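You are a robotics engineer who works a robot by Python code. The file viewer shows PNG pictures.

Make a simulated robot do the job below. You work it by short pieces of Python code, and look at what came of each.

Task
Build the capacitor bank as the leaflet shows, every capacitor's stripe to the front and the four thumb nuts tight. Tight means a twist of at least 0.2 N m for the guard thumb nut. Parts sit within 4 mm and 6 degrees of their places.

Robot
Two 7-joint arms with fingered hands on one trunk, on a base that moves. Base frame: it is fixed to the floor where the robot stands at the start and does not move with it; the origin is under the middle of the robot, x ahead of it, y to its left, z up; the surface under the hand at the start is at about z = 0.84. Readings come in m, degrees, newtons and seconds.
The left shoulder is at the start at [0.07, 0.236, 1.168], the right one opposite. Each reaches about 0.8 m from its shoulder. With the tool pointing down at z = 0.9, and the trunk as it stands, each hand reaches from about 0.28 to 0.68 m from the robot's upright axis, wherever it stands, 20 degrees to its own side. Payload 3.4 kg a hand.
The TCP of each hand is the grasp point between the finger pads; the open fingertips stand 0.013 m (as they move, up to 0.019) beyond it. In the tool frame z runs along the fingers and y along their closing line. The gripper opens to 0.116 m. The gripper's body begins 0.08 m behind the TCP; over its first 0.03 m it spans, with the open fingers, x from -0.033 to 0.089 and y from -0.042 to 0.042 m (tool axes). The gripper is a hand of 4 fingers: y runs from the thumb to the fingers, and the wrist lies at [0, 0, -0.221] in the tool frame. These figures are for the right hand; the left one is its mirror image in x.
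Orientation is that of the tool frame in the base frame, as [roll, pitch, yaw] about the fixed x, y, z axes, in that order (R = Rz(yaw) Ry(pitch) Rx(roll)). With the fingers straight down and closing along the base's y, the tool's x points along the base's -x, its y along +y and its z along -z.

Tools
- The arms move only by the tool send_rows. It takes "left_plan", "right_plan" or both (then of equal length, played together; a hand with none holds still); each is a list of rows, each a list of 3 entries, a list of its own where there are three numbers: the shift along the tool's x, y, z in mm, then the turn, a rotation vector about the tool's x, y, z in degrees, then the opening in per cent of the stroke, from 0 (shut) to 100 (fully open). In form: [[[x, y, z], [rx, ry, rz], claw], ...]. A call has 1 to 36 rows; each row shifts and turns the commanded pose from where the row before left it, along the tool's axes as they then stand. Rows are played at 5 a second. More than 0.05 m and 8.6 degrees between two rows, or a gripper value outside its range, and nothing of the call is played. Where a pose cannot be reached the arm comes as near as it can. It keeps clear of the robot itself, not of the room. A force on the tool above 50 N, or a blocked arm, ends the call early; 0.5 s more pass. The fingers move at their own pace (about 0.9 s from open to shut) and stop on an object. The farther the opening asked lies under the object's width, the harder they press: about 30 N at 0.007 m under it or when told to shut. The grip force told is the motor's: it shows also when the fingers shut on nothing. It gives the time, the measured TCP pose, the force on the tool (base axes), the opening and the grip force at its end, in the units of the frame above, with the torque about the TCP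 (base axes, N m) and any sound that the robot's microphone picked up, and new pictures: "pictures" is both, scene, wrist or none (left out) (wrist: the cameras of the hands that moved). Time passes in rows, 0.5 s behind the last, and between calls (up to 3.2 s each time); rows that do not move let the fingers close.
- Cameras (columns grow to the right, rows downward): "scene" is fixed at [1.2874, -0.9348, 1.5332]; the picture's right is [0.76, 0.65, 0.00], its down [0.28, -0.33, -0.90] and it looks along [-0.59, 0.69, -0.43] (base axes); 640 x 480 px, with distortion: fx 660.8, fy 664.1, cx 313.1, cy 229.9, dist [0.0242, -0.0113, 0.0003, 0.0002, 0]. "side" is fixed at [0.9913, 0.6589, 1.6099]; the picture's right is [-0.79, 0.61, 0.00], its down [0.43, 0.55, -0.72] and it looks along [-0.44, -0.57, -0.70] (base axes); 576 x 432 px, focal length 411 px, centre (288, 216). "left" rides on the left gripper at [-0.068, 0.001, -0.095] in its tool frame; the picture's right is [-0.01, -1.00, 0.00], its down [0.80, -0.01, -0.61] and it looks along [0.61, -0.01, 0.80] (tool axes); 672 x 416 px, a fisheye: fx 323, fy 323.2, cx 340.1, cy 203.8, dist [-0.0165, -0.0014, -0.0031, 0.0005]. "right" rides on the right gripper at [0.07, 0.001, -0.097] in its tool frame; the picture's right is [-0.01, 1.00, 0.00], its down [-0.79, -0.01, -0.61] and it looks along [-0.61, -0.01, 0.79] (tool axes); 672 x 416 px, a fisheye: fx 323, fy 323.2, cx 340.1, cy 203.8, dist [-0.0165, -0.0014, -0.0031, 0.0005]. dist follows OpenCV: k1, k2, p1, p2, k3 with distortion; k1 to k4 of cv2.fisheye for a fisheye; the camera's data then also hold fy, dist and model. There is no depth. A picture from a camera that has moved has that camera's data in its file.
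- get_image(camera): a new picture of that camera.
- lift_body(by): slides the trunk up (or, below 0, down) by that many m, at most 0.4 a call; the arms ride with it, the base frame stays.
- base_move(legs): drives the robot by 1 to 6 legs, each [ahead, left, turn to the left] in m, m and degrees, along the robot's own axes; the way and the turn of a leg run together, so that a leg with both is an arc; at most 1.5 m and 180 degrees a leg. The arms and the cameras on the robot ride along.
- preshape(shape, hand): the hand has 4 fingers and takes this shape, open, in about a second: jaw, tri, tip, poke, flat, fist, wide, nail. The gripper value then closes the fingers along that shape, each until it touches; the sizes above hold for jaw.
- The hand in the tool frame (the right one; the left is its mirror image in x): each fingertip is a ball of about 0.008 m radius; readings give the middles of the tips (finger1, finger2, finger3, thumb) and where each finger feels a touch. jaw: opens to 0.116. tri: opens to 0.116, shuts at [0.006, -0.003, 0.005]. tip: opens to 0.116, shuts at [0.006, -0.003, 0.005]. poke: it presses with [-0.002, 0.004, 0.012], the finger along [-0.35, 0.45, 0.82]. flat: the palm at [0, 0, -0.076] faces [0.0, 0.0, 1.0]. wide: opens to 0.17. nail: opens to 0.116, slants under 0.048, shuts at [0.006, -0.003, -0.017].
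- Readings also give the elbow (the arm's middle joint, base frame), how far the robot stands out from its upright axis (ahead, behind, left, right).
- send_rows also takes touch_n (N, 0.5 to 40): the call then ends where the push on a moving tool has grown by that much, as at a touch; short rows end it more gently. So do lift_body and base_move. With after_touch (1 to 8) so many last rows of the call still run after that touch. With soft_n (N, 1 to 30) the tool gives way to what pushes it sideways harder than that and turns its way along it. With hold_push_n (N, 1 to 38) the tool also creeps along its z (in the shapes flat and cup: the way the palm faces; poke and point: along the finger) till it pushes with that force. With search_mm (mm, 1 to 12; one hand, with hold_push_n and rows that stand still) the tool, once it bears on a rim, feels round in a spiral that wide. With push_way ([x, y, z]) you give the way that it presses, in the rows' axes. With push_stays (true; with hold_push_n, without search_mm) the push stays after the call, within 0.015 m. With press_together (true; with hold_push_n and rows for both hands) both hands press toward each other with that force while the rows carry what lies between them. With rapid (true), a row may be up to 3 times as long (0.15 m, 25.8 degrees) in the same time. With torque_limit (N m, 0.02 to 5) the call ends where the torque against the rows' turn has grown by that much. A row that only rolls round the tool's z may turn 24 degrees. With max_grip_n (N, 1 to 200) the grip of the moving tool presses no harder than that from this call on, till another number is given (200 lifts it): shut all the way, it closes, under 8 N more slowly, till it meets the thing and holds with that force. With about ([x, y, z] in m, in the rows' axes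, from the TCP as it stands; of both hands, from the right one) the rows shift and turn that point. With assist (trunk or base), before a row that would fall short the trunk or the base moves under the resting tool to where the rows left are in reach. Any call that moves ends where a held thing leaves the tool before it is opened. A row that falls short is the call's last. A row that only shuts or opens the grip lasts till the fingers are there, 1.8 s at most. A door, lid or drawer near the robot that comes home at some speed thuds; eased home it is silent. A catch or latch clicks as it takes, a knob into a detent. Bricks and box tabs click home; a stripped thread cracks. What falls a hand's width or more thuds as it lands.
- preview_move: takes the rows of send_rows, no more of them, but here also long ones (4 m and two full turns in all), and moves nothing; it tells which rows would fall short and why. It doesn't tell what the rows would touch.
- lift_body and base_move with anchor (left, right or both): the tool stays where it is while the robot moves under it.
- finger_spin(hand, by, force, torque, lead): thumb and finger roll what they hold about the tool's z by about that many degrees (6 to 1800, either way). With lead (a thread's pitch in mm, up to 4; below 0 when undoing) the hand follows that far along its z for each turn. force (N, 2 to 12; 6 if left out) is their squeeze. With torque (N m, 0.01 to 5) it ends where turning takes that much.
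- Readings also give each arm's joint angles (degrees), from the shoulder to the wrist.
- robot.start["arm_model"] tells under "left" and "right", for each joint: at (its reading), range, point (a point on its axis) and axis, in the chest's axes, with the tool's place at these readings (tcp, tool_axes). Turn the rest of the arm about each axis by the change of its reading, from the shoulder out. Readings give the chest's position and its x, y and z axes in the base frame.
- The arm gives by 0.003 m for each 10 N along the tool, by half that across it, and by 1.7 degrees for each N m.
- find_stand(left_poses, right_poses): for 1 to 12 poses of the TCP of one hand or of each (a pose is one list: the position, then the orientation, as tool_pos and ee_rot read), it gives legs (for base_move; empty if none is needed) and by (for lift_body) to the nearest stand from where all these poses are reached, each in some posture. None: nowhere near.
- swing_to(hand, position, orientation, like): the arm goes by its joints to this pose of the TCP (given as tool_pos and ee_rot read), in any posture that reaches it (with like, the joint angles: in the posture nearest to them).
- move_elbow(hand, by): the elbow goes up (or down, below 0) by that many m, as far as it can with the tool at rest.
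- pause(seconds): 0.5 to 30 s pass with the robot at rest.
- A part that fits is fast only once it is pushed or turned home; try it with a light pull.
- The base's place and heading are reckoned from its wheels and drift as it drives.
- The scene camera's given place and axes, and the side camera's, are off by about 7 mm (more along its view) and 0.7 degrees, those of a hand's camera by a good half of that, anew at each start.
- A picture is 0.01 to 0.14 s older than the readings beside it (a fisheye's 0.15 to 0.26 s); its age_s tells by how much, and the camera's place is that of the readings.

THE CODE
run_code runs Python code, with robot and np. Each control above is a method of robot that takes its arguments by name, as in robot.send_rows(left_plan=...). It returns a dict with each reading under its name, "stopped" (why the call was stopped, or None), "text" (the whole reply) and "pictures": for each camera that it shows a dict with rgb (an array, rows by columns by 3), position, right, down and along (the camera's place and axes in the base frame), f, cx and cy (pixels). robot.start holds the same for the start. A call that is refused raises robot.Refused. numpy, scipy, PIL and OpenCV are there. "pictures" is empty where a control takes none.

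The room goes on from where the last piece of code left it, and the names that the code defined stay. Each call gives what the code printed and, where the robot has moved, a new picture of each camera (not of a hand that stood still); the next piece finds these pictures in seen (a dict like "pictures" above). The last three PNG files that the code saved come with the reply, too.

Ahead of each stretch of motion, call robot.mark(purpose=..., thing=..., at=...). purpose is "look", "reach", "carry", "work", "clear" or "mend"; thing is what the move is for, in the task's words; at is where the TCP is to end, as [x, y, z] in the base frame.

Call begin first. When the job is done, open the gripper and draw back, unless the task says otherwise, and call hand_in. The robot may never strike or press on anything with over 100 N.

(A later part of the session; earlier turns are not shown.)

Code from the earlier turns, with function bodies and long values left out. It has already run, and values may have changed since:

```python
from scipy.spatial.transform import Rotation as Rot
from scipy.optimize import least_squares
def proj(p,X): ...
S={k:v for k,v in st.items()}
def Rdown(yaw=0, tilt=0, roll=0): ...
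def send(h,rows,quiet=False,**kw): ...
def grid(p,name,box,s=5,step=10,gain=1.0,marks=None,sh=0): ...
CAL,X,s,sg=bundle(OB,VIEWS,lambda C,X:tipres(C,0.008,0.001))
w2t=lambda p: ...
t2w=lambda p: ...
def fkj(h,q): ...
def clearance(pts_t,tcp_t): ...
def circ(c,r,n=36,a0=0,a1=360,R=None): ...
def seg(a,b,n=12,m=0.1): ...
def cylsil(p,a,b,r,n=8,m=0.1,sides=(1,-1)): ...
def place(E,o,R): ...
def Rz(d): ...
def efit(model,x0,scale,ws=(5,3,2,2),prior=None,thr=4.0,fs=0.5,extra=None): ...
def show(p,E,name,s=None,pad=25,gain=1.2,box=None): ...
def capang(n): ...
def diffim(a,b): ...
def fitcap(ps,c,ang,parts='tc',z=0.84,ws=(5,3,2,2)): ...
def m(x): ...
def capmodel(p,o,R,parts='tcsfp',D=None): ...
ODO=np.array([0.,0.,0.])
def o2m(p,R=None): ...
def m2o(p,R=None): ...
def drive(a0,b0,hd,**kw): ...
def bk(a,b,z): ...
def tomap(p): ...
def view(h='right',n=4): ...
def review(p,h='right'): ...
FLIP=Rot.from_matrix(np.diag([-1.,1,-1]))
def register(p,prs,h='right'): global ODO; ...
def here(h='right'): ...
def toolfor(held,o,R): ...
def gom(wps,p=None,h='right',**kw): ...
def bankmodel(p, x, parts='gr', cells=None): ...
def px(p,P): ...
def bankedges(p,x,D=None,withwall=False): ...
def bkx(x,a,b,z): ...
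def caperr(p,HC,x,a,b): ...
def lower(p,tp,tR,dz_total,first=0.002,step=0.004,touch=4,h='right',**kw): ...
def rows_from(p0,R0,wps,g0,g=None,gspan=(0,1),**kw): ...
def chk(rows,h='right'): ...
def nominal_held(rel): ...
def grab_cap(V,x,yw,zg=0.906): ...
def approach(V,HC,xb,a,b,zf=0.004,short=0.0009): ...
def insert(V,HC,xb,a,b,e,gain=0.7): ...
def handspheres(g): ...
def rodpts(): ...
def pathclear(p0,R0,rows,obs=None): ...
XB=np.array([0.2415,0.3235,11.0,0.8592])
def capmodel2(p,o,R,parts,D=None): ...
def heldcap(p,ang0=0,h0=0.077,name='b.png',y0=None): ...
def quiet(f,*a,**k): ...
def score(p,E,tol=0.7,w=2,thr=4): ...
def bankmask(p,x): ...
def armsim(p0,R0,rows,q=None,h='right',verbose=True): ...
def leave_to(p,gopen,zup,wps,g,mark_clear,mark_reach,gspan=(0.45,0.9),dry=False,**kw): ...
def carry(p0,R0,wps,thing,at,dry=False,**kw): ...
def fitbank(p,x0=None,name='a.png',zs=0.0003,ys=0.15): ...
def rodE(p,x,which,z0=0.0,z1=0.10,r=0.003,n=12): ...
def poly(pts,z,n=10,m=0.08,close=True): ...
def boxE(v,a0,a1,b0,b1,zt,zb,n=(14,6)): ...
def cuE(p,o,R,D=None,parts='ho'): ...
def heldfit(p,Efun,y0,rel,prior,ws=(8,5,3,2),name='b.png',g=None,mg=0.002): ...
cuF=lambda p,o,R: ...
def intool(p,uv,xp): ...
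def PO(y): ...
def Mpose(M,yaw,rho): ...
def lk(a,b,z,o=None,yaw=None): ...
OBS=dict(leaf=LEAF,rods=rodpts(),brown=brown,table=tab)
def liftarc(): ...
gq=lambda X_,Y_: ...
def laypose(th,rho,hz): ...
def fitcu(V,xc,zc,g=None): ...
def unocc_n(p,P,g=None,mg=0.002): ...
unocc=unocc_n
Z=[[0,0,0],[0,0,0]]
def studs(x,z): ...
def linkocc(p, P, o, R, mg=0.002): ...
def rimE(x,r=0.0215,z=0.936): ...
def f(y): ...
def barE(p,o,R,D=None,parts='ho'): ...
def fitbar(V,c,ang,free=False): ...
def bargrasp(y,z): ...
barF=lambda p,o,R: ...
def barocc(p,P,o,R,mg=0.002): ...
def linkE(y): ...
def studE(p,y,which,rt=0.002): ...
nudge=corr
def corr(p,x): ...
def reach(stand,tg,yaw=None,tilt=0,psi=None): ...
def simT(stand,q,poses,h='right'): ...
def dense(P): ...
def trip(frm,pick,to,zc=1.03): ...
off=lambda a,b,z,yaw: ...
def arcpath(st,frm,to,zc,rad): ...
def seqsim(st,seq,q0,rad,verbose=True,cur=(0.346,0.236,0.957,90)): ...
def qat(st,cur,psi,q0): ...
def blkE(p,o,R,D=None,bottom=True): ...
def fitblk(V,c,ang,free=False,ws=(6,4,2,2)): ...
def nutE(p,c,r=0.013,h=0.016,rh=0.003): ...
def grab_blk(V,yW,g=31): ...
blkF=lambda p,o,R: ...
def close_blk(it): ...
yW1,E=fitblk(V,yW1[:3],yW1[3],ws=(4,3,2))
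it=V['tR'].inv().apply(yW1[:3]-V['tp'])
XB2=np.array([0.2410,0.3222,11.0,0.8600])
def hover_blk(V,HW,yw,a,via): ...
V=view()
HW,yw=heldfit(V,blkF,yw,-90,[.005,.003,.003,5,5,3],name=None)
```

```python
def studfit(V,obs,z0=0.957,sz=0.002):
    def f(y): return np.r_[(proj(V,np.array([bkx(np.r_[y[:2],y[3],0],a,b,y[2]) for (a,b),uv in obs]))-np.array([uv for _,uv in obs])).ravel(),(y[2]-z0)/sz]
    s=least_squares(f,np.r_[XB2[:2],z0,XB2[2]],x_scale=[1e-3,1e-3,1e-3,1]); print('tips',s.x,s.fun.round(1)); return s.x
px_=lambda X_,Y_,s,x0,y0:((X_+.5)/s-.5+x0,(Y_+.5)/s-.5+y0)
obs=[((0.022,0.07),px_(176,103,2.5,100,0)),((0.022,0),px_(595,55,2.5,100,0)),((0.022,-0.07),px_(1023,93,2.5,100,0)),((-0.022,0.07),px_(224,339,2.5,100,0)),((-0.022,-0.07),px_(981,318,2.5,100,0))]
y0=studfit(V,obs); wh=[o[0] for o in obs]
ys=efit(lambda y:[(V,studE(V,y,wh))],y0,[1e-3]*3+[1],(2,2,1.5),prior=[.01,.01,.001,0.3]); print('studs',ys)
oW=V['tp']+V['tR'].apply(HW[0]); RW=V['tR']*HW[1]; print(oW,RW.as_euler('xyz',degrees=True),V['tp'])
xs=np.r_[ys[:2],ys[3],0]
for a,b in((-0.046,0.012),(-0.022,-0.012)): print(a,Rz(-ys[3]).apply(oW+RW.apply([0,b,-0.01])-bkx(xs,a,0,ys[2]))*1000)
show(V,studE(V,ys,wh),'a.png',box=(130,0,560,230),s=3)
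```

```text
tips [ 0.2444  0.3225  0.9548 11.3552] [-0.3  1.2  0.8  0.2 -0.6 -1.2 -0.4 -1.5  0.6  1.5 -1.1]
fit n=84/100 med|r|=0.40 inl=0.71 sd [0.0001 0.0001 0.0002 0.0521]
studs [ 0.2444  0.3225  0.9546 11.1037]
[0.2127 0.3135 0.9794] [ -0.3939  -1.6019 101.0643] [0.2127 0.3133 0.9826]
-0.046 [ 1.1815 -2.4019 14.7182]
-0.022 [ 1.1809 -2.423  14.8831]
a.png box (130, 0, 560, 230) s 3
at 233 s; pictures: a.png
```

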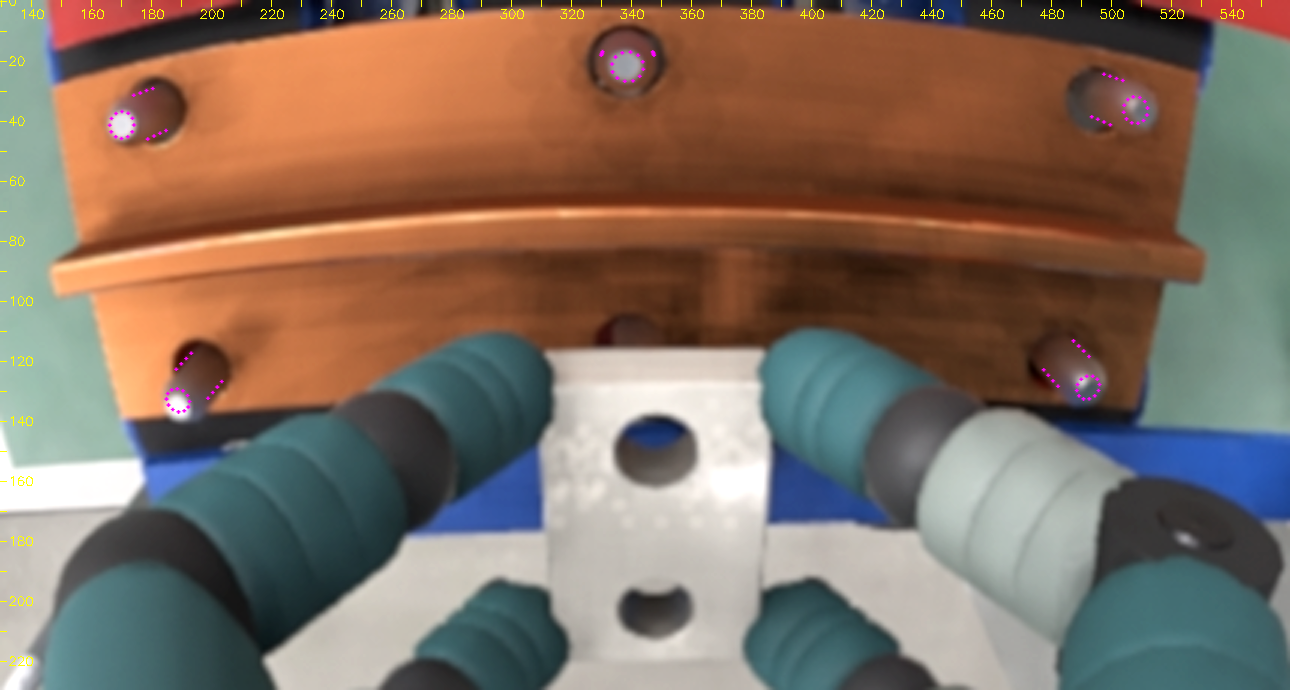

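```python
def f6(y):
    R=Rz(y[3])*Rot.from_euler('xy',y[4:6],degrees=True); return np.r_[(proj(V,np.array([y[:3]+R.apply([a,b,0]) for (a,b),uv in obs]))-np.array([uv for _,uv in obs])).ravel(),y[4:6]/2]
s=least_squares(f6,np.r_[y0,0,0],x_scale=[1e-3]*3+[1]*3); print(s.x,s.fun.round(1)); R6=Rz(s.x[3])*Rot.from_euler('xy',s.x[4:6],degrees=True)
oW=V['tp']+V['tR'].apply([-0.0005,0,0.0039]); print(R6.inv().apply(oW-s.x[:3])-[-0.034,0,0])
d=R6.inv().apply(oW-s.x[:3])-[-0.034,0,0]; d2=Rz(-ys[3]).apply(oW-bkx(xs,-0.034,0,ys[2])); dd=(d+d2)/2; print(dd)
assert np.abs(dd[:2]).max()<0.004
tp,tR=nudge(V,oW,Rz(11.1),-0.85*dd[:2],0,0)
robot.mark(purpose='carry',thing='white block',at=[float(v) for v in m2o(tp-[0,0,0.027])])
r=lower(V,tp,tR,0.031,first=0.003,step=0.004,touch=3)
V=view(); grid(V,'a.png',(200,40,500,260),s=4); print(S['right_fingertips'])
```

```text
[ 0.2444  0.3224  0.9547 11.297   0.3086 -0.3498] [-0.5  1.2  1.2  0.2 -0.7 -1.1 -0.3 -1.5  0.3  1.1  0.2 -0.2]
[ 0.0008 -0.0026  0.0242]
[ 0.0007 -0.0028  0.0242]
t 234.8 stopped stopped in row 8 (right hand): the force on the tool changed by as much as was asked; the commanded pose now lies on the row's line, as far along as the tool got
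right pos [0.2002, 0.3208, 0.9572] rot [179.9, 0.0, 12.2] F [1.7, -1.7, -0.6] T [0.03, 0.02, 0.0] w 0.026 gf 7.7 q [72.0, 18.2, -98.1, 106.1, 69.5, -82.1, -129.8] elb [0.4514, 0.154, 1.2294]
  > right joints allow a turn about the tool's z of: [330.0, -40.0]
  > stopped in row 8 (right hand): the force on the tool changed by as much as was asked; the commanded pose now lies on the row's line, as far along as the tool got
sank mm 24.7
[[0.0192, 0.0192, 0.0039], [-0.0185, 0.0199, 0.0039], [-0.0187, -0.0188, 0.0038], [0.0186, -0.0199, 0.004]]
at 235 s; pictures: scene, right, side, a.png
```

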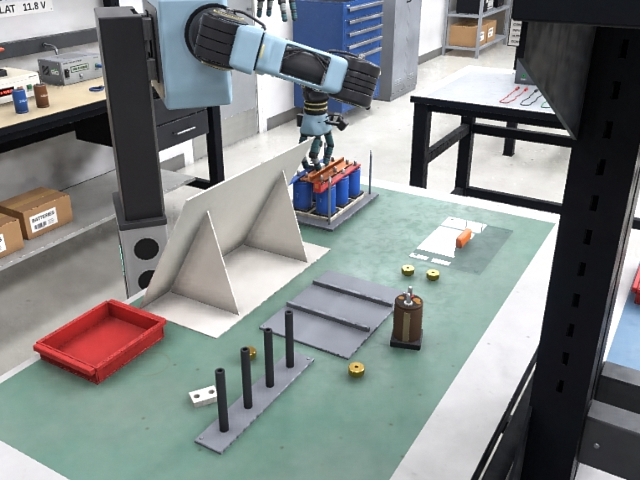

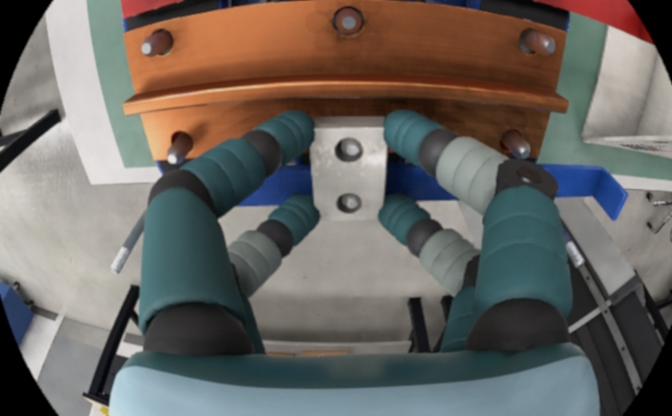

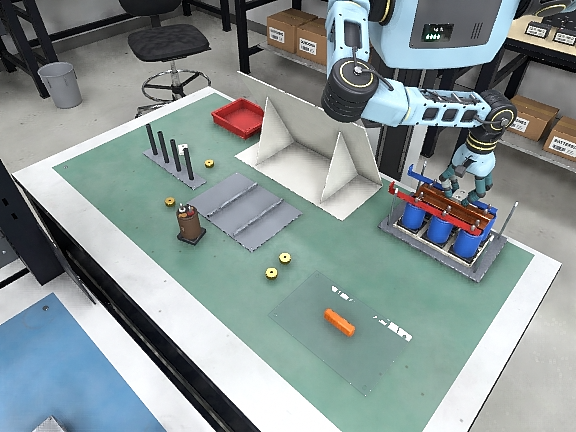

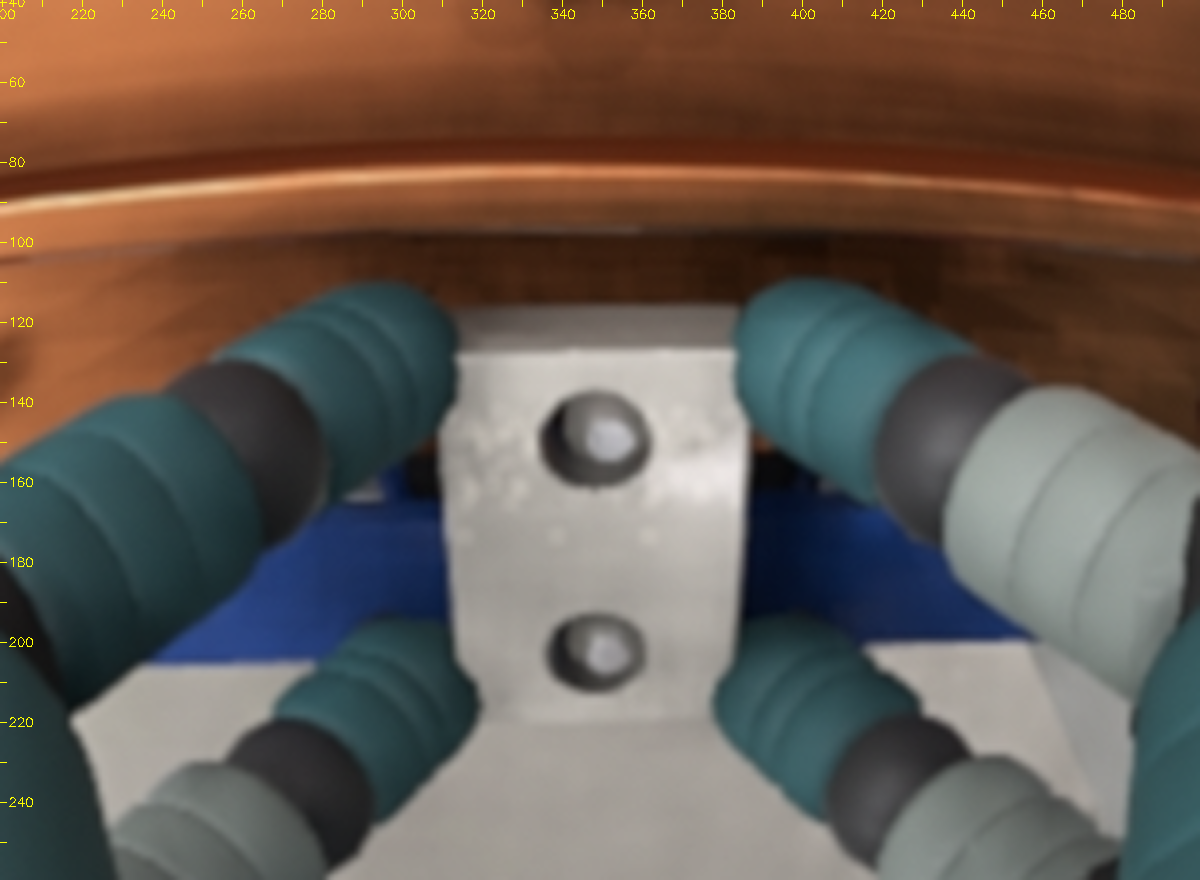

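```python
r=send('right',[[[0.5,0.7,1.5],[0,0,0],0],[[0,0,1.5],[0,0,0],0],[[0,0,1.5],[0,0,0],0]],touch_n=3.5)
robot.mark(purpose='clear',thing='white block',at=[float(v) for v in m2o(V['tp']+[0,0,0.06])])
r=send('right',[Z+[33]])
V=view(); grid(V,'a.png',(200,40,500,260),s=4); y,E=fitblk(V,V['tp']-[0,0,0.004],101.1,ws=(4,3,2))
```

```text
t 236.0 stopped stopped in row 3 (right hand): the force on the tool changed by as much as was asked; the commanded pose now lies on the row's line, as far along as the tool got
right pos [0.2008, 0.319, 0.9572] rot [179.9, 0.0, 12.2] F [-0.3, -0.2, -0.2] T [0.02, 0.0, -0.01] w 0.026 gf 7.9 q [72.0, 18.4, -98.1, 106.4, 69.4, -82.1, -129.7] elb [0.4528, 0.1554, 1.2343]
  > right joints allow a turn about the tool's z of: [330.0, -40.0]
  > stopped in row 3 (right hand): the force on the tool changed by as much as was asked; the commanded pose now lies on the row's line, as far along as the tool got
t 236.9 stopped None
right pos [0.1996, 0.3188, 0.9572] rot [179.9, -0.1, 12.2] F [-0.7, -0.1, 0.3] T [0.01, -0.05, 0.01] w 0.0361 gf 0.1 q [72.0, 18.4, -98.2, 106.5, 69.3, -82.1, -129.6] elb [0.4549, 0.1543, 1.2312]
  > right joints allow a turn about the tool's z of: [330.0, -40.0]
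fit n=87/80 med|r|=0.16 inl=0.95 sd [0.0001 0.0001 0.0002 0.1975 0.     0.     0.     0.    ]
[  0.2098   0.3144   0.9549 101.2573   0.021    0.014    0.01     0.005 ] [0.2673 0.2672 0.9549]
at 237 s; pictures: scene, right, side, a.png
```

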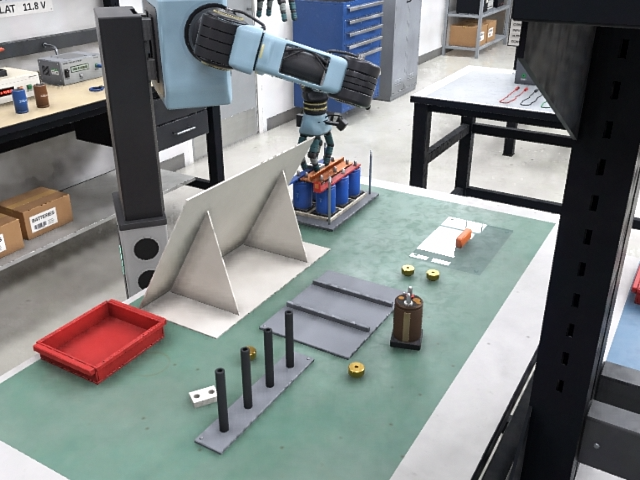

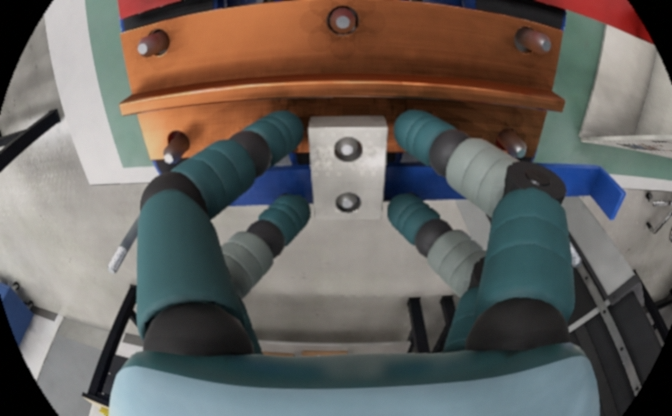

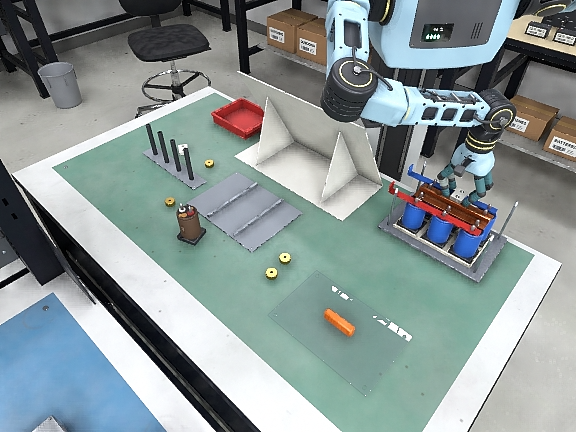

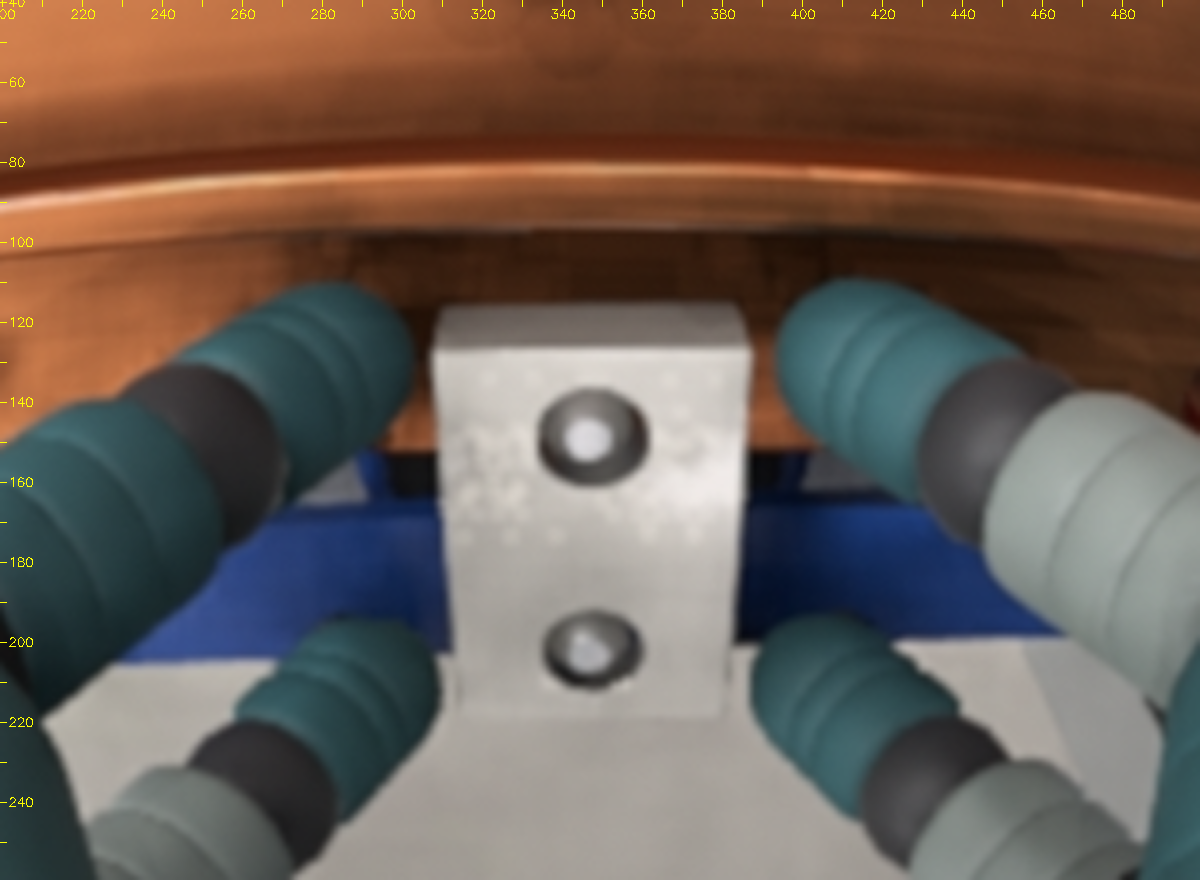

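```python
def lE(y):
    o=y[:3]; R=Rz(y[3])
    return place(np.vstack([seg([-0.03,0.0875,0],[0.03,0.0875,0],14),seg([-0.03,-0.0875,0],[0.03,-0.0875,0],14),seg([0.03,-0.0875,0],[0.03,0.0875,0],30),seg([-0.03,0.016,0],[-0.03,0.024,0],4),seg([-0.03,-0.016,0],[-0.03,-0.024,0],4),seg([-0.03,0.07,0],[-0.03,0.087,0],4),circ([0.022,0,0],0.0052,14)]),o,R)
yy=efit(lambda y:[(V,lE(y))],np.r_[0.2440,0.3225,0.9435,11.1],[1e-3]*3+[1],(6,4,3,2),prior=[.01,.01,.01,2]); print(yy,'block top above link',y[2]-yy[2]); show(V,lE(yy),'a.png')
def basesim(a0,b0,hd,q,pT,h='right',n=12):
    x,y,h0=S['robot x, y, heading']; p0=w2t(o2m([x,y,0]))[:2]; h0=h0+ODO[2]-11.3; zc=S['chest position'][2]
    th=np.radians(hd-h0); d=Rz(-h0).apply(np.r_[np.array([a0,b0])-p0,0])[:2]
    Vm=lambda t:np.eye(2) if abs(t)<1e-6 else np.array([[np.sin(t),np.cos(t)-1],[1-np.cos(t),np.sin(t)]])/t
    u=np.linalg.solve(Vm(th),d); P,R,pts,J=fkj(h,q); out=[]
    for f in np.linspace(0,1,n):
        pb=np.r_[p0+Rz(h0).apply(np.r_[Vm(th*f)@u*f,0])[:2],zc-0.003]; Rb=Rz(h0+np.degrees(th)*f)
        tcp=Rb.apply(P)+pb; out.append((clearance(Rb.apply(pts)+pb,Rb.apply(P+R@[0,0,-0.1])+pb),*tcp,(pb+Rb.apply([-0.05,-0.11,0]))[0]))
    out=np.array(out); print('drive: leaflet clearance %.0f'%(out[:,0].min()*1000),'tcp path',out[::3,1:4].round(3).tolist(),out[-1,1:4].round(3),'column a max %.3f'%out[:,4].max()); return out[:,0].min()
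def standnow():
    x,y,h0=S['robot x, y, heading']; p0=w2t(o2m([x,y,0])); return (p0[0],p0[1],h0+ODO[2]-11.3,S['chest position'][2])
def carryover(pT,yaw,st_to,st_from=None):
    """table pose now that the drive to st_to brings to (pT,yaw)"""
    s=st_from or standnow(); r=Rz(-st_to[2]).apply(np.array(pT)-[st_to[0],st_to[1],0]); return Rz(s[2]).apply(r)+[s[0],s[1],0],yaw-st_to[2]+s[2]
SR=(0.11,-0.10,0)
print(standnow()); pT,yT=carryover((0.503,-0.51,1.01),54,SR); print(pT,yT)
wps=[(np.r_[V['tp'][:2],1.02],V['tR'],0.03),(t2w([0.50,0.20,1.03]),Rdown(150),0.10),(t2w(pT),Rdown(yT+11.3))]
rows=rows_from(V['tp'],V['tR'],wps,33,38,(0.4,0.8),w=8.2); chk(rows); cl=pathclear(V['tp'],V['tR'],rows,OBS); ac,q=armsim(V['tp'],V['tR'],rows); print(len(rows))
basesim(*SR,q,pT)
q2,r2=simT(SR+(1.316,),q,dense([(0.503,-0.51,1.01,54),(0.503,-0.51,0.854,54)])); print(q2.round(),r2)
```

```text
fit n=68/84 med|r|=0.14 inl=0.96 sd [0.0001 0.0001 0.0001 0.063 ]
[ 0.2439  0.3228  0.9443 10.8705] block top above link 0.010564360078628598
a.png box (96, 0, 585, 184) s 2.4539877300613497
(np.float64(0.044155341612121896), np.float64(0.003173048518109628), np.float64(48.911849459882404), 1.3193)
[0.6115 0.0299 1.01  ] 102.9118494598824
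clearance mm,row,sphere {'leaf': (109, 6, 21), 'rods': (60, 4, 18), 'brown': (213, 12, 28), 'table': (153, 12, 0)}
arm clearance mm 87 row 0 Dmax 0.383 q end [  73.   87.  -88.  111.   84.  -77. -120.] psi 7 elbow [ 0.4996 -0.244   1.305 ]
13
drive: leaflet clearance 128 tcp path [[0.61, 0.025, 1.01], [0.626, -0.128, 1.01], [0.607, -0.281, 1.01], [0.553, -0.425, 1.01]] [ 0.498 -0.512  1.01 ] column a max 0.095
[  60.   73.  -98.   93.   77.  -55. -119.] (np.float64(0.0483461352143281), np.float64(37.46049420808279), np.float64(121.74782879464935), np.float64(0.4382531312870549))
at 237 s; pictures: scene, side, a.png
```

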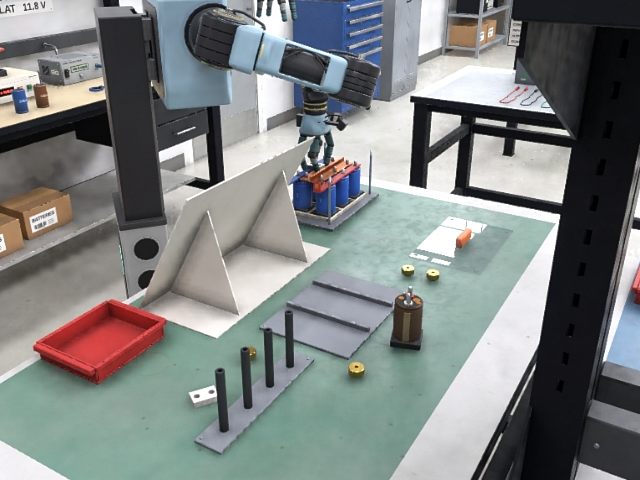

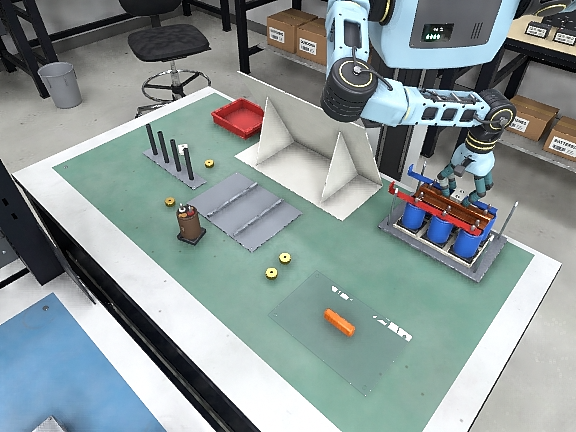

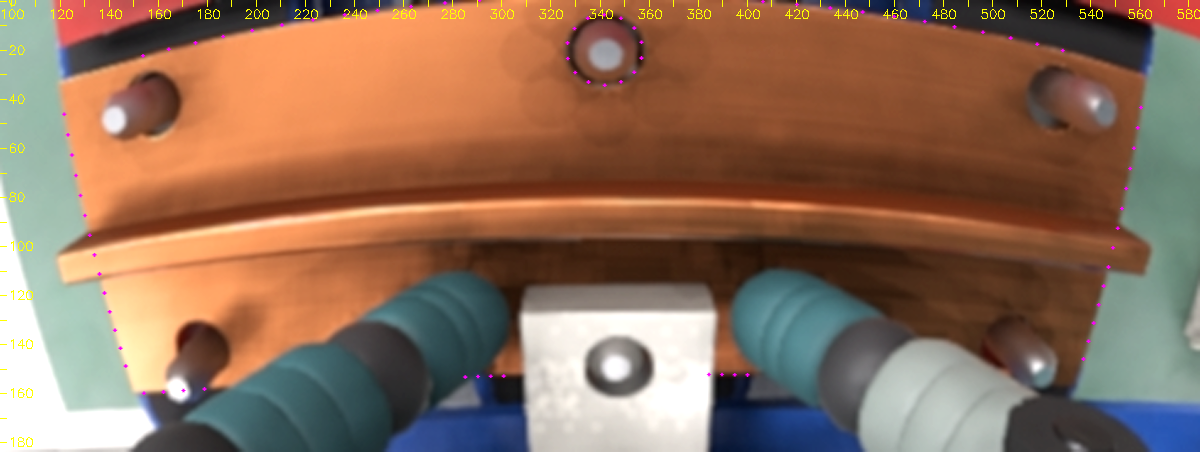

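```python
SB=(0.044,0.003,49); SR=(0.09,-0.16,-3)
def goright(V,gopen,g,pR,yawR,thing,at,SR=SR,zup=1.02,dry=False,via=True):
    pT,yT=carryover(pR,yawR,SR); y0=np.degrees(np.arctan2(*(V['tR'].apply([-1,0,0])[[1,0]]))); y1=yT+11.3; y1=y0+(y1-y0+180)%360-180
    wps=[(np.r_[V['tp'][:2],zup],V['tR'],0.03)]+([(t2w([0.46,0.21,max(zup,pT[2])+0.005]),Rdown((y0+y1)/2),0.10)] if via else [])+[(t2w(pT),Rdown(y1))]
    rows=rows_from(V['tp'],V['tR'],wps,gopen,g,(0.4,0.8),w=8.2); chk(rows); cl=pathclear(V['tp'],V['tR'],rows,OBS); ac,q=armsim(V['tp'],V['tR'],rows); print(len(rows),pT,yT)
    bc=basesim(*SR,q,pT)
    if dry: return q
    assert cl['leaf'][0]>20 and ac>0.03 and bc>0.04
    robot.mark(purpose='reach',thing=thing,at=[float(v) for v in m2o(at)])
    r=send('right',rows)
    if not r['stopped']: r=drive(*SR)
    return r
cW2=(X['W2a']+X['W2b'])/2
r=goright(V,33,38,(0.503,-0.51,1.01),54,'white block',np.r_[cW2[:2],0.854])
V=view(); grid(V,'a.png',(0,0,672,416),s=2,step=20,marks=proj(V,np.array([X[k] for k in('W2a','W2b','T1','T2','T3','T4','N3','N4')])))
```

```text
clearance mm,row,sphere {'leaf': (106, 6, 21), 'rods': (57, 4, 18), 'brown': (284, 12, 28), 'table': (153, 12, 6)}
arm clearance mm 86 row 0 Dmax 0.384 q end [  74.   73.  -87.  109.   81.  -80. -110.] psi 3 elbow [ 0.5269 -0.1834  1.2883]
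13 [0.5744 0.1123 1.01  ] 105.9118494598824
drive: leaflet clearance 124 tcp path [[0.573, 0.107, 1.01], [0.61, -0.064, 1.01], [0.603, -0.24, 1.01], [0.554, -0.409, 1.01]] [ 0.498 -0.512  1.01 ] column a max 0.095
t 240.5 stopped None
right pos [0.5325, 0.236, 1.0075] rot [-179.9, -0.2, -61.4] F [0.2, 0.2, 0.0] T [-0.03, -0.01, -0.01] w 0.0433 gf 0.1 q [72.9, 71.9, -86.0, 109.1, 80.7, -80.1, -109.0] elb [0.554, -0.0657, 1.2858]
  > right joints allow a turn about the tool's z of: [280.0, -60.0]
t 243.5 stopped None
leg [-0.0222 -0.174 ] -51.911849459882404 now [ 0.0885 -0.1613  0.    ] -3.788150540117589 [0.502, 0.263, 0.581, 0.551] [0.1224, -0.1361, 1.3173]
right pos [0.5976, -0.3936, 1.0082] rot [-179.9, 0.0, -114.4] F [-0.4, -0.4, -0.5] T [-0.04, -0.03, 0.01] w 0.0433 gf 0.1 q [72.9, 71.9, -85.9, 109.1, 80.9, -80.1, -108.9] elb [0.37, -0.5918, 1.2866]
at 244 s; pictures: scene, right, left, side, a.png
```

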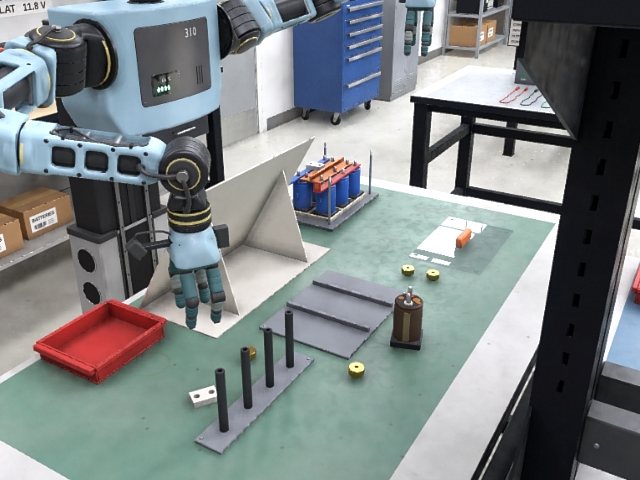

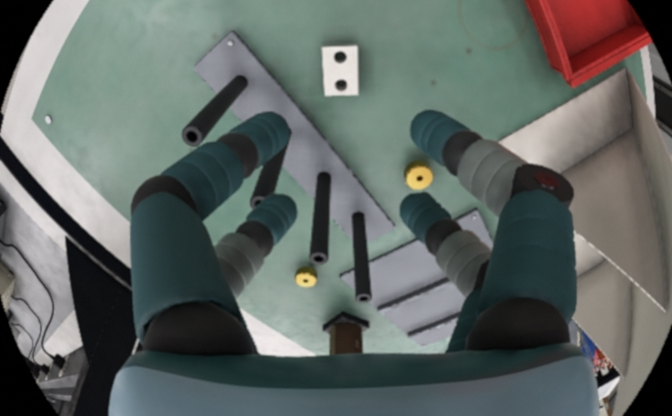

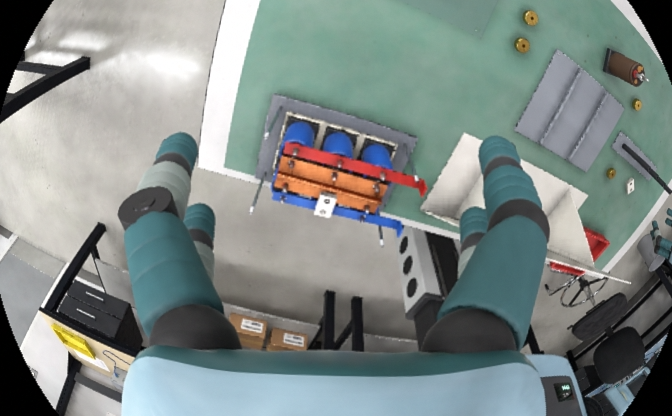

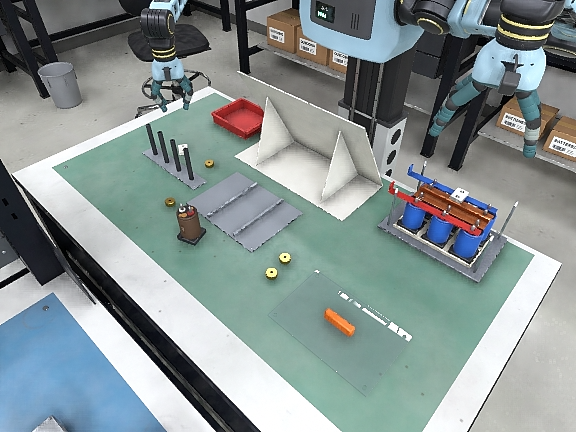

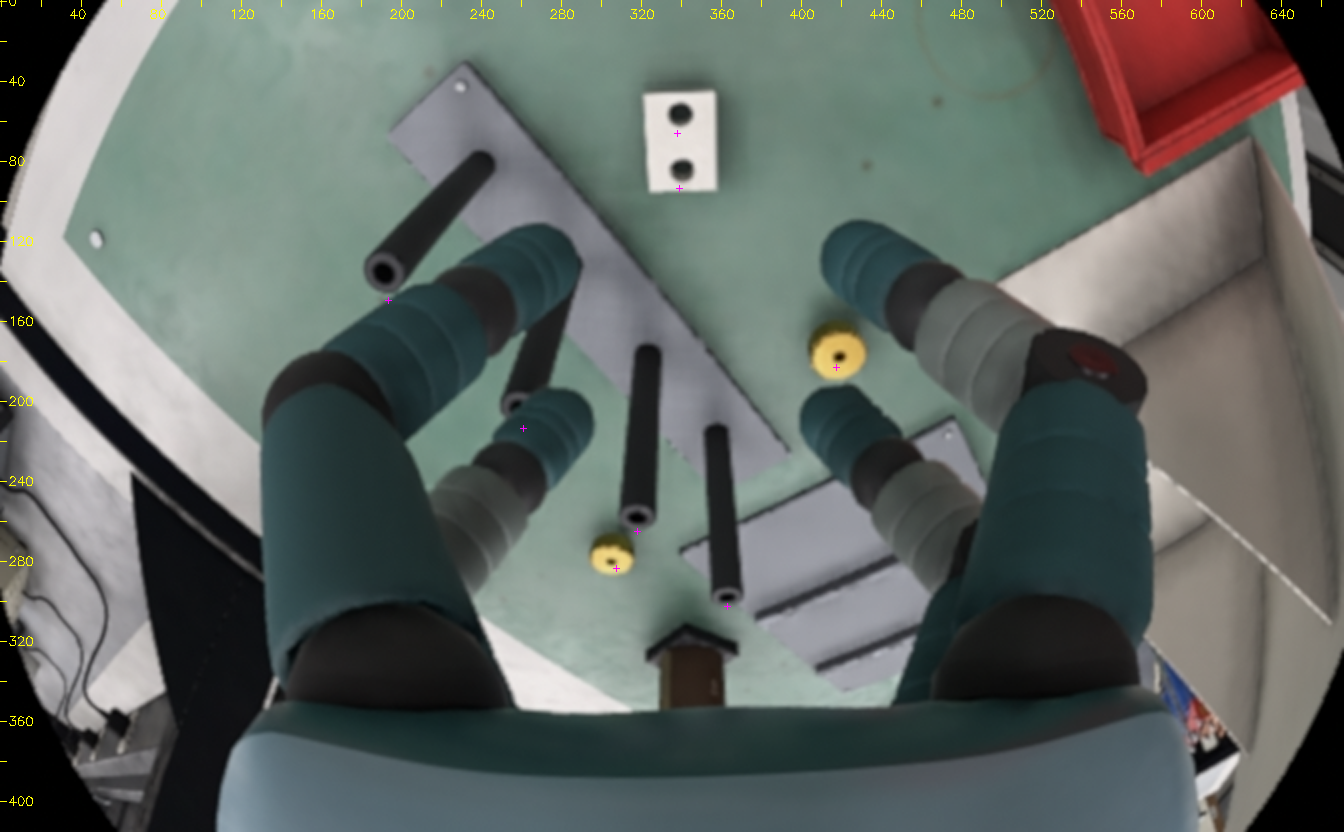

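```python
V=register(V,[(X['W2a'],(339.3,56.5)),(X['W2b'],(340.2,84.2)),(X['T4'],(191,135.5)),(X['T2'],(317.5,258)),(X['T1'],(362.7,297.5)),(X['N3'],(418.8,177.5)),(X['N4'],(304.6,280))])
u=X['W2b']-X['W2a']; yW,E=fitblk(V,cW2,np.degrees(np.arctan2(u[1],u[0]))-90,ws=(4,3,2)); VR1=V
def tubeE(p,top,bot,r=0.006,ri=0.0035,bottom=True):
    az=np.degrees(np.arctan2(*(p['position']-bot)[[1,0]]))
    E=[circ(top,r,16),circ(top,ri,12),cylsil(p,bot,top,r,14,0.05)]
    if bottom: E.append(circ(bot,r,8,az-70,az+70))
    return np.vstack(E)
TUB={}
for k in('T1','T2','T4'):
    f=lambda y:tubeE(V,np.r_[y[:2],y[2]],np.r_[y[:2],0.844],y[3],y[4])
    y=np.r_[X[k][:2],0.951,0.006,0.0035]; mk=unocc(V,f(y)); y=efit(lambda y:[(V,f(y)[mk])],y,[1e-3]*5,(3,2,2),thr=2.5); print(k,y,w2t(y[:3])); TUB[k]=y; E=np.vstack([E,f(y)[mk]])
show(V,E,'a.png',s=3.5)
```

```text
ODO [-0.0004  0.     -0.4902] res [ 0.1  0.1 -0.   0.3  0.7  0.2 -0.5 -0.3 -0.3 -0.1 -0.4 -0.5  0.7 -0.7]
fit n=88/80 med|r|=0.21 inl=0.91 sd [0.0001 0.0003 0.001  0.3943 0.     0.     0.     0.    ]
[  0.593   -0.4017   0.8503 -23.5929   0.021    0.014    0.01     0.0049] [ 0.5028 -0.5101  0.8503]
fit n=60/64 med|r|=0.15 inl=0.95 sd [0.0001 0.0003 0.0003 0.0001 0.0002]
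T1 [ 0.6429 -0.2527  0.9503  0.0066  0.003 ] [ 0.581  -0.3737  0.9503]
fit n=62/64 med|r|=0.13 inl=0.94 sd [0.0002 0.0003 0.0003 0.0001 0.0001]
T2 [ 0.6532 -0.3122  0.9502  0.0066  0.003 ] [ 0.5794 -0.4341  0.9502]
fit n=59/59 med|r|=0.13 inl=0.97 sd [0.0002 0.0001 0.0004 0.0001 0.0001]
T4 [ 0.6739 -0.4313  0.9501  0.0067  0.0034] [ 0.5763 -0.555   0.9501]
a.png box (156, 18, 395, 327) s 3.5
at 244 s; pictures: a.png
```

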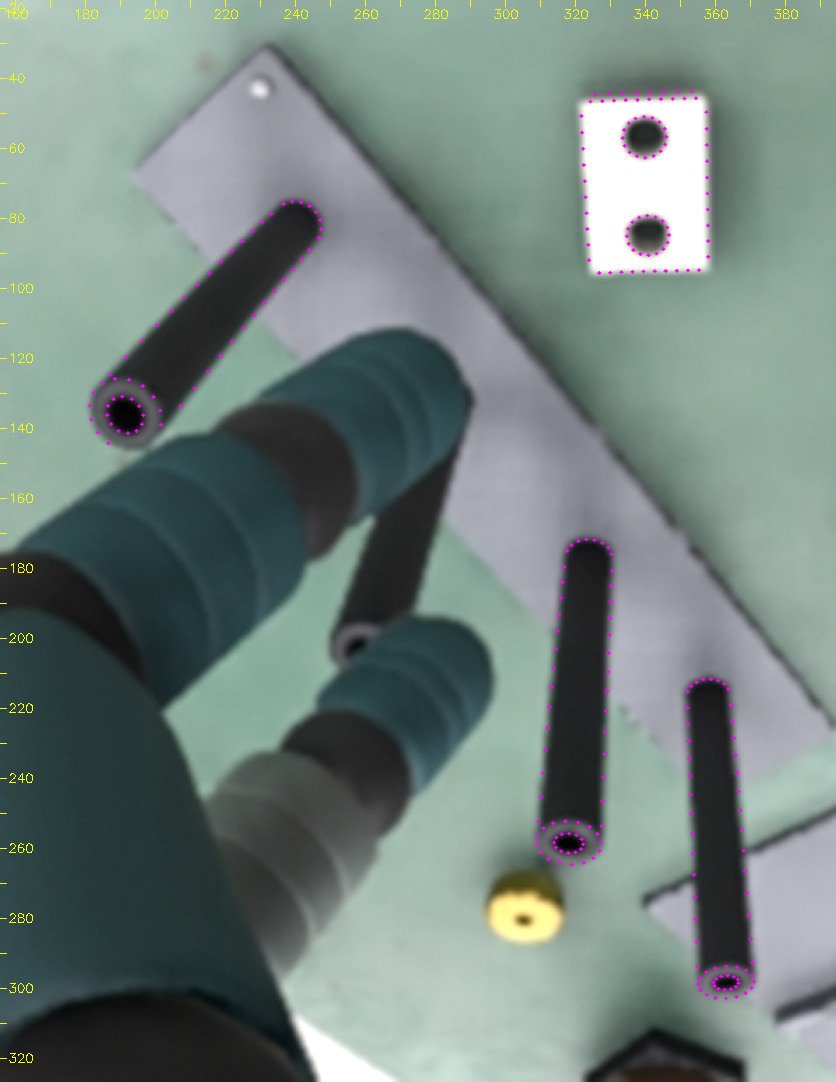

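```python
TUB['T3']=np.r_[(TUB['T2'][:2]+TUB['T4'][:2])/2,0.9502,0.0066,0.0034]
def tubepts(ks): return np.array([np.r_[TUB[k][:2]+0.0065*np.array([np.cos(t),np.sin(t)]),z] for k in ks for z in np.linspace(0.844,0.951,22) for t in np.linspace(0,6.28,8)])
OBS['tubes']=tubepts(['T1','T2','T3','T4'])
tp=np.r_[yW[:2],0.890]; tR=Rdown(yW[3]+90)
rows=rows_from(V['tp'],V['tR'],[(np.r_[tp[:2],0.97],tR,0.03),(tp,tR)],38,34,v=0.03); chk(rows); cl=pathclear(V['tp'],V['tR'],rows+[[[0,0,36],[0,0,0],33]],OBS); ac,q=armsim(V['tp'],V['tR'],rows); print(len(rows))
assert cl['tubes'][0]>8 and cl['leaf'][0]>20
robot.mark(purpose='reach',thing='white block',at=[float(v) for v in m2o(np.r_[yW[:2],0.854])])
r=send('right',rows)
V=view(); yW,E=fitblk(V,yW[:3],yW[3]); print('in tool',V['tR'].inv().apply(yW[:3]-V['tp']),V['tp'])
```

```text
clearance mm,row,sphere {'leaf': (126, 5, 27), 'rods': (619, 0, 9), 'brown': (277, 6, 30), 'table': (163, 6, 9), 'tubes': (18, 4, 3)}
arm clearance mm 131 row 5 Dmax 0.423 q end [  62.   65.  -93.   98.   73.  -65. -111.] psi 8 elbow [ 0.2628 -0.6394  1.2478]
6
t 245.2 stopped None
right pos [0.5983, -0.3968, 0.889] rot [179.8, -0.1, -113.2] F [-0.6, 0.5, 0.6] T [0.02, 0.0, 0.0] w 0.0398 gf 0.1 q [60.9, 63.7, -90.6, 96.2, 73.3, -65.3, -111.7] elb [0.3875, -0.5696, 1.2457]
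  > right joints allow a turn about the tool's z of: [280.0, -60.0]
fit n=88/80 med|r|=0.10 inl=1.00 sd [0.0001 0.0001 0.0003 0.2009 0.     0.     0.     0.    ]
[  0.592   -0.4025   0.8487 -23.5356   0.021    0.014    0.01     0.0049] [ 0.5016 -0.5107  0.8487]
in tool [0.0017 0.0016 0.0412] [ 0.5944 -0.4017  0.8899]
at 245 s; pictures: scene, right, side
```

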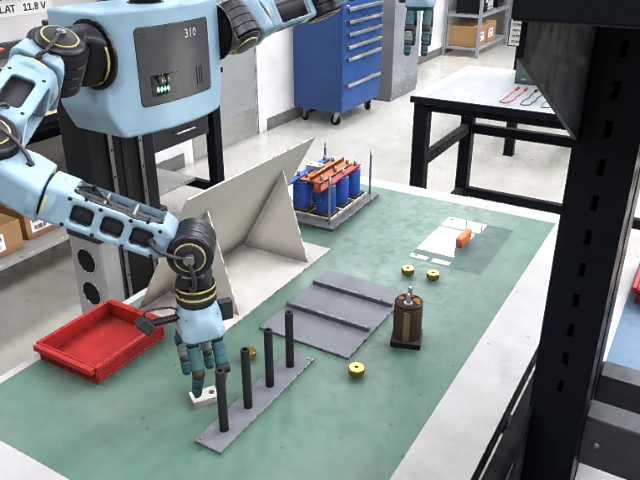

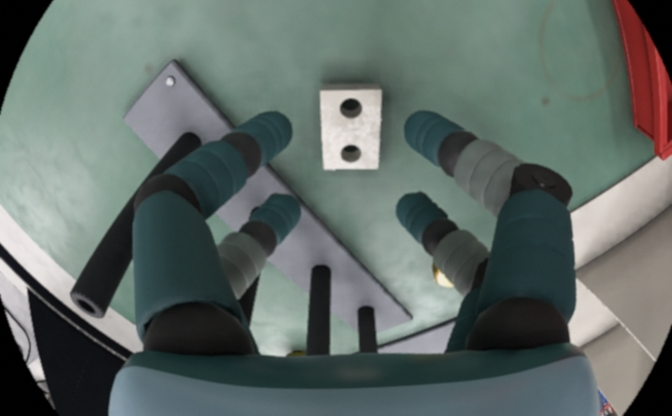

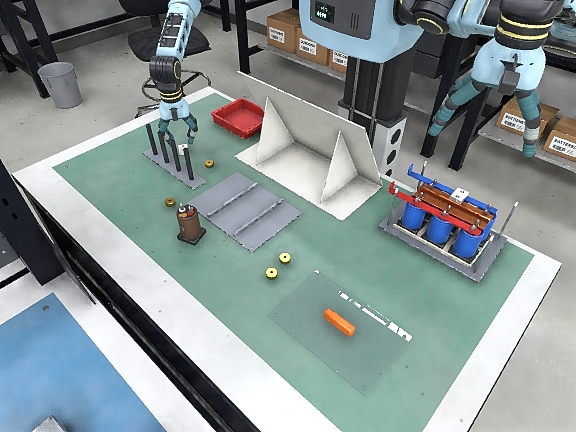

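```python
it=V['tR'].inv().apply(yW[:3]-V['tp'])*1000
rows=[[[it[0]*.45,it[1]*.45,12],[0,0,0],33],[[it[0]*.4,it[1]*.4,11],[0,0,0],31],[[0,0,7],[0,0,0],31],[[0,0,4],[0,0,0],31],[[0,0,3],[0,0,0],31],[[0,0,2.5],[0,0,0],31]]
r=send('right',rows,touch_n=2.5)
V=view(); yW2,E=fitblk(V,yW[:3],yW[3],ws=(4,3,2)); it=V['tR'].inv().apply(yW2[:3]-V['tp']); print('in tool',it)
def close_blk(it,a=0.034):
    r=send('right',[Z+[0],Z+[0]],max_grip_n=8)
    robot.mark(purpose='carry',thing='white block',at=[float(v) for v in m2o(bkx(XB,a,0,0.097))])
    r=send('right',[[[0,0,-4],[0,0,0],0],[[0,0,-8],[0,0,0],0],[[0,0,-10],[0,0,0],0]])
    V=view(); H,y=heldfit(V,blkF,[it[0],0,it[2],0,0,0],-90,[.005,.003,.003,5,5,3]); print(S['right_fingertips']); return V,H,y
if abs(it[0])<0.0016 and abs(it[1])<0.0025 and it[2]<0.0046: V,HW,yw=close_blk(it)
```

```text
t 247.7 stopped stopped in row 6 (right hand): the force on the tool changed by as much as was asked; the commanded pose now lies on the row's line, as far along as the tool got
right pos [0.5972, -0.3955, 0.8538] rot [-180.0, -0.1, -113.3] F [-0.7, -0.1, 1.5] T [-0.03, -0.03, -0.01] w 0.0357 gf 0.1 q [57.5, 60.5, -91.4, 91.3, 71.6, -61.1, -112.2] elb [0.3916, -0.5633, 1.2302]
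  > right joints allow a turn about the tool's z of: [290.0, -60.0]
  > stopped in row 6 (right hand): the force on the tool changed by as much as was asked; the commanded pose now lies on the row's line, as far along as the tool got
fit n=88/80 med|r|=0.21 inl=1.00 sd [0.0001 0.0001 0.0002 0.2009 0.     0.     0.     0.    ]
[  0.592   -0.4023   0.8516 -23.4412   0.021    0.014    0.01     0.0049] [ 0.5017 -0.5105  0.8516]
in tool [ 0.0003 -0.      0.0041]
t 248.7 stopped None
right pos [0.5967, -0.3957, 0.854] rot [-180.0, -0.1, -113.3] F [0.8, -0.7, 2.2] T [0.01, -0.08, 0.0] w 0.0242 gf 7.6 q [57.4, 60.7, -91.5, 91.5, 71.5, -61.0, -112.1] elb [0.3909, -0.5615, 1.2293]
  > right joints allow a turn about the tool's z of: [290.0, -60.0]
t 249.9 stopped None
right pos [0.5962, -0.3974, 0.8771] rot [179.9, 0.0, -113.3] F [0.3, -0.7, 0.3] T [-0.01, 0.0, 0.01] w 0.0239 gf 7.9 q [59.1, 63.1, -90.3, 95.2, 72.3, -63.9, -111.6] elb [0.3854, -0.5677, 1.2383]
  > right joints allow a turn about the tool's z of: [290.0, -60.0]
fit n=68/62 med|r|=0.26 inl=0.93 sd [0.0003 0.0001 0.0004 0.4234 0.8359 0.2322]
fit n=67/61 med|r|=0.25 inl=0.93 sd [0.0004 0.0001 0.0006 0.6008 1.062  0.4014]
held [ 0.      0.      0.0044 -0.0889 -1.0899  0.0456]
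b.png box (285, 100, 411, 243) s 6.293706293706293
[[0.0187, 0.0204, 0.0049], [-0.0191, 0.0199, 0.0042], [-0.0188, -0.0202, 0.0055], [0.0185, -0.0206, 0.0046]]
at 250 s; pictures: scene, right, side, b.png
```

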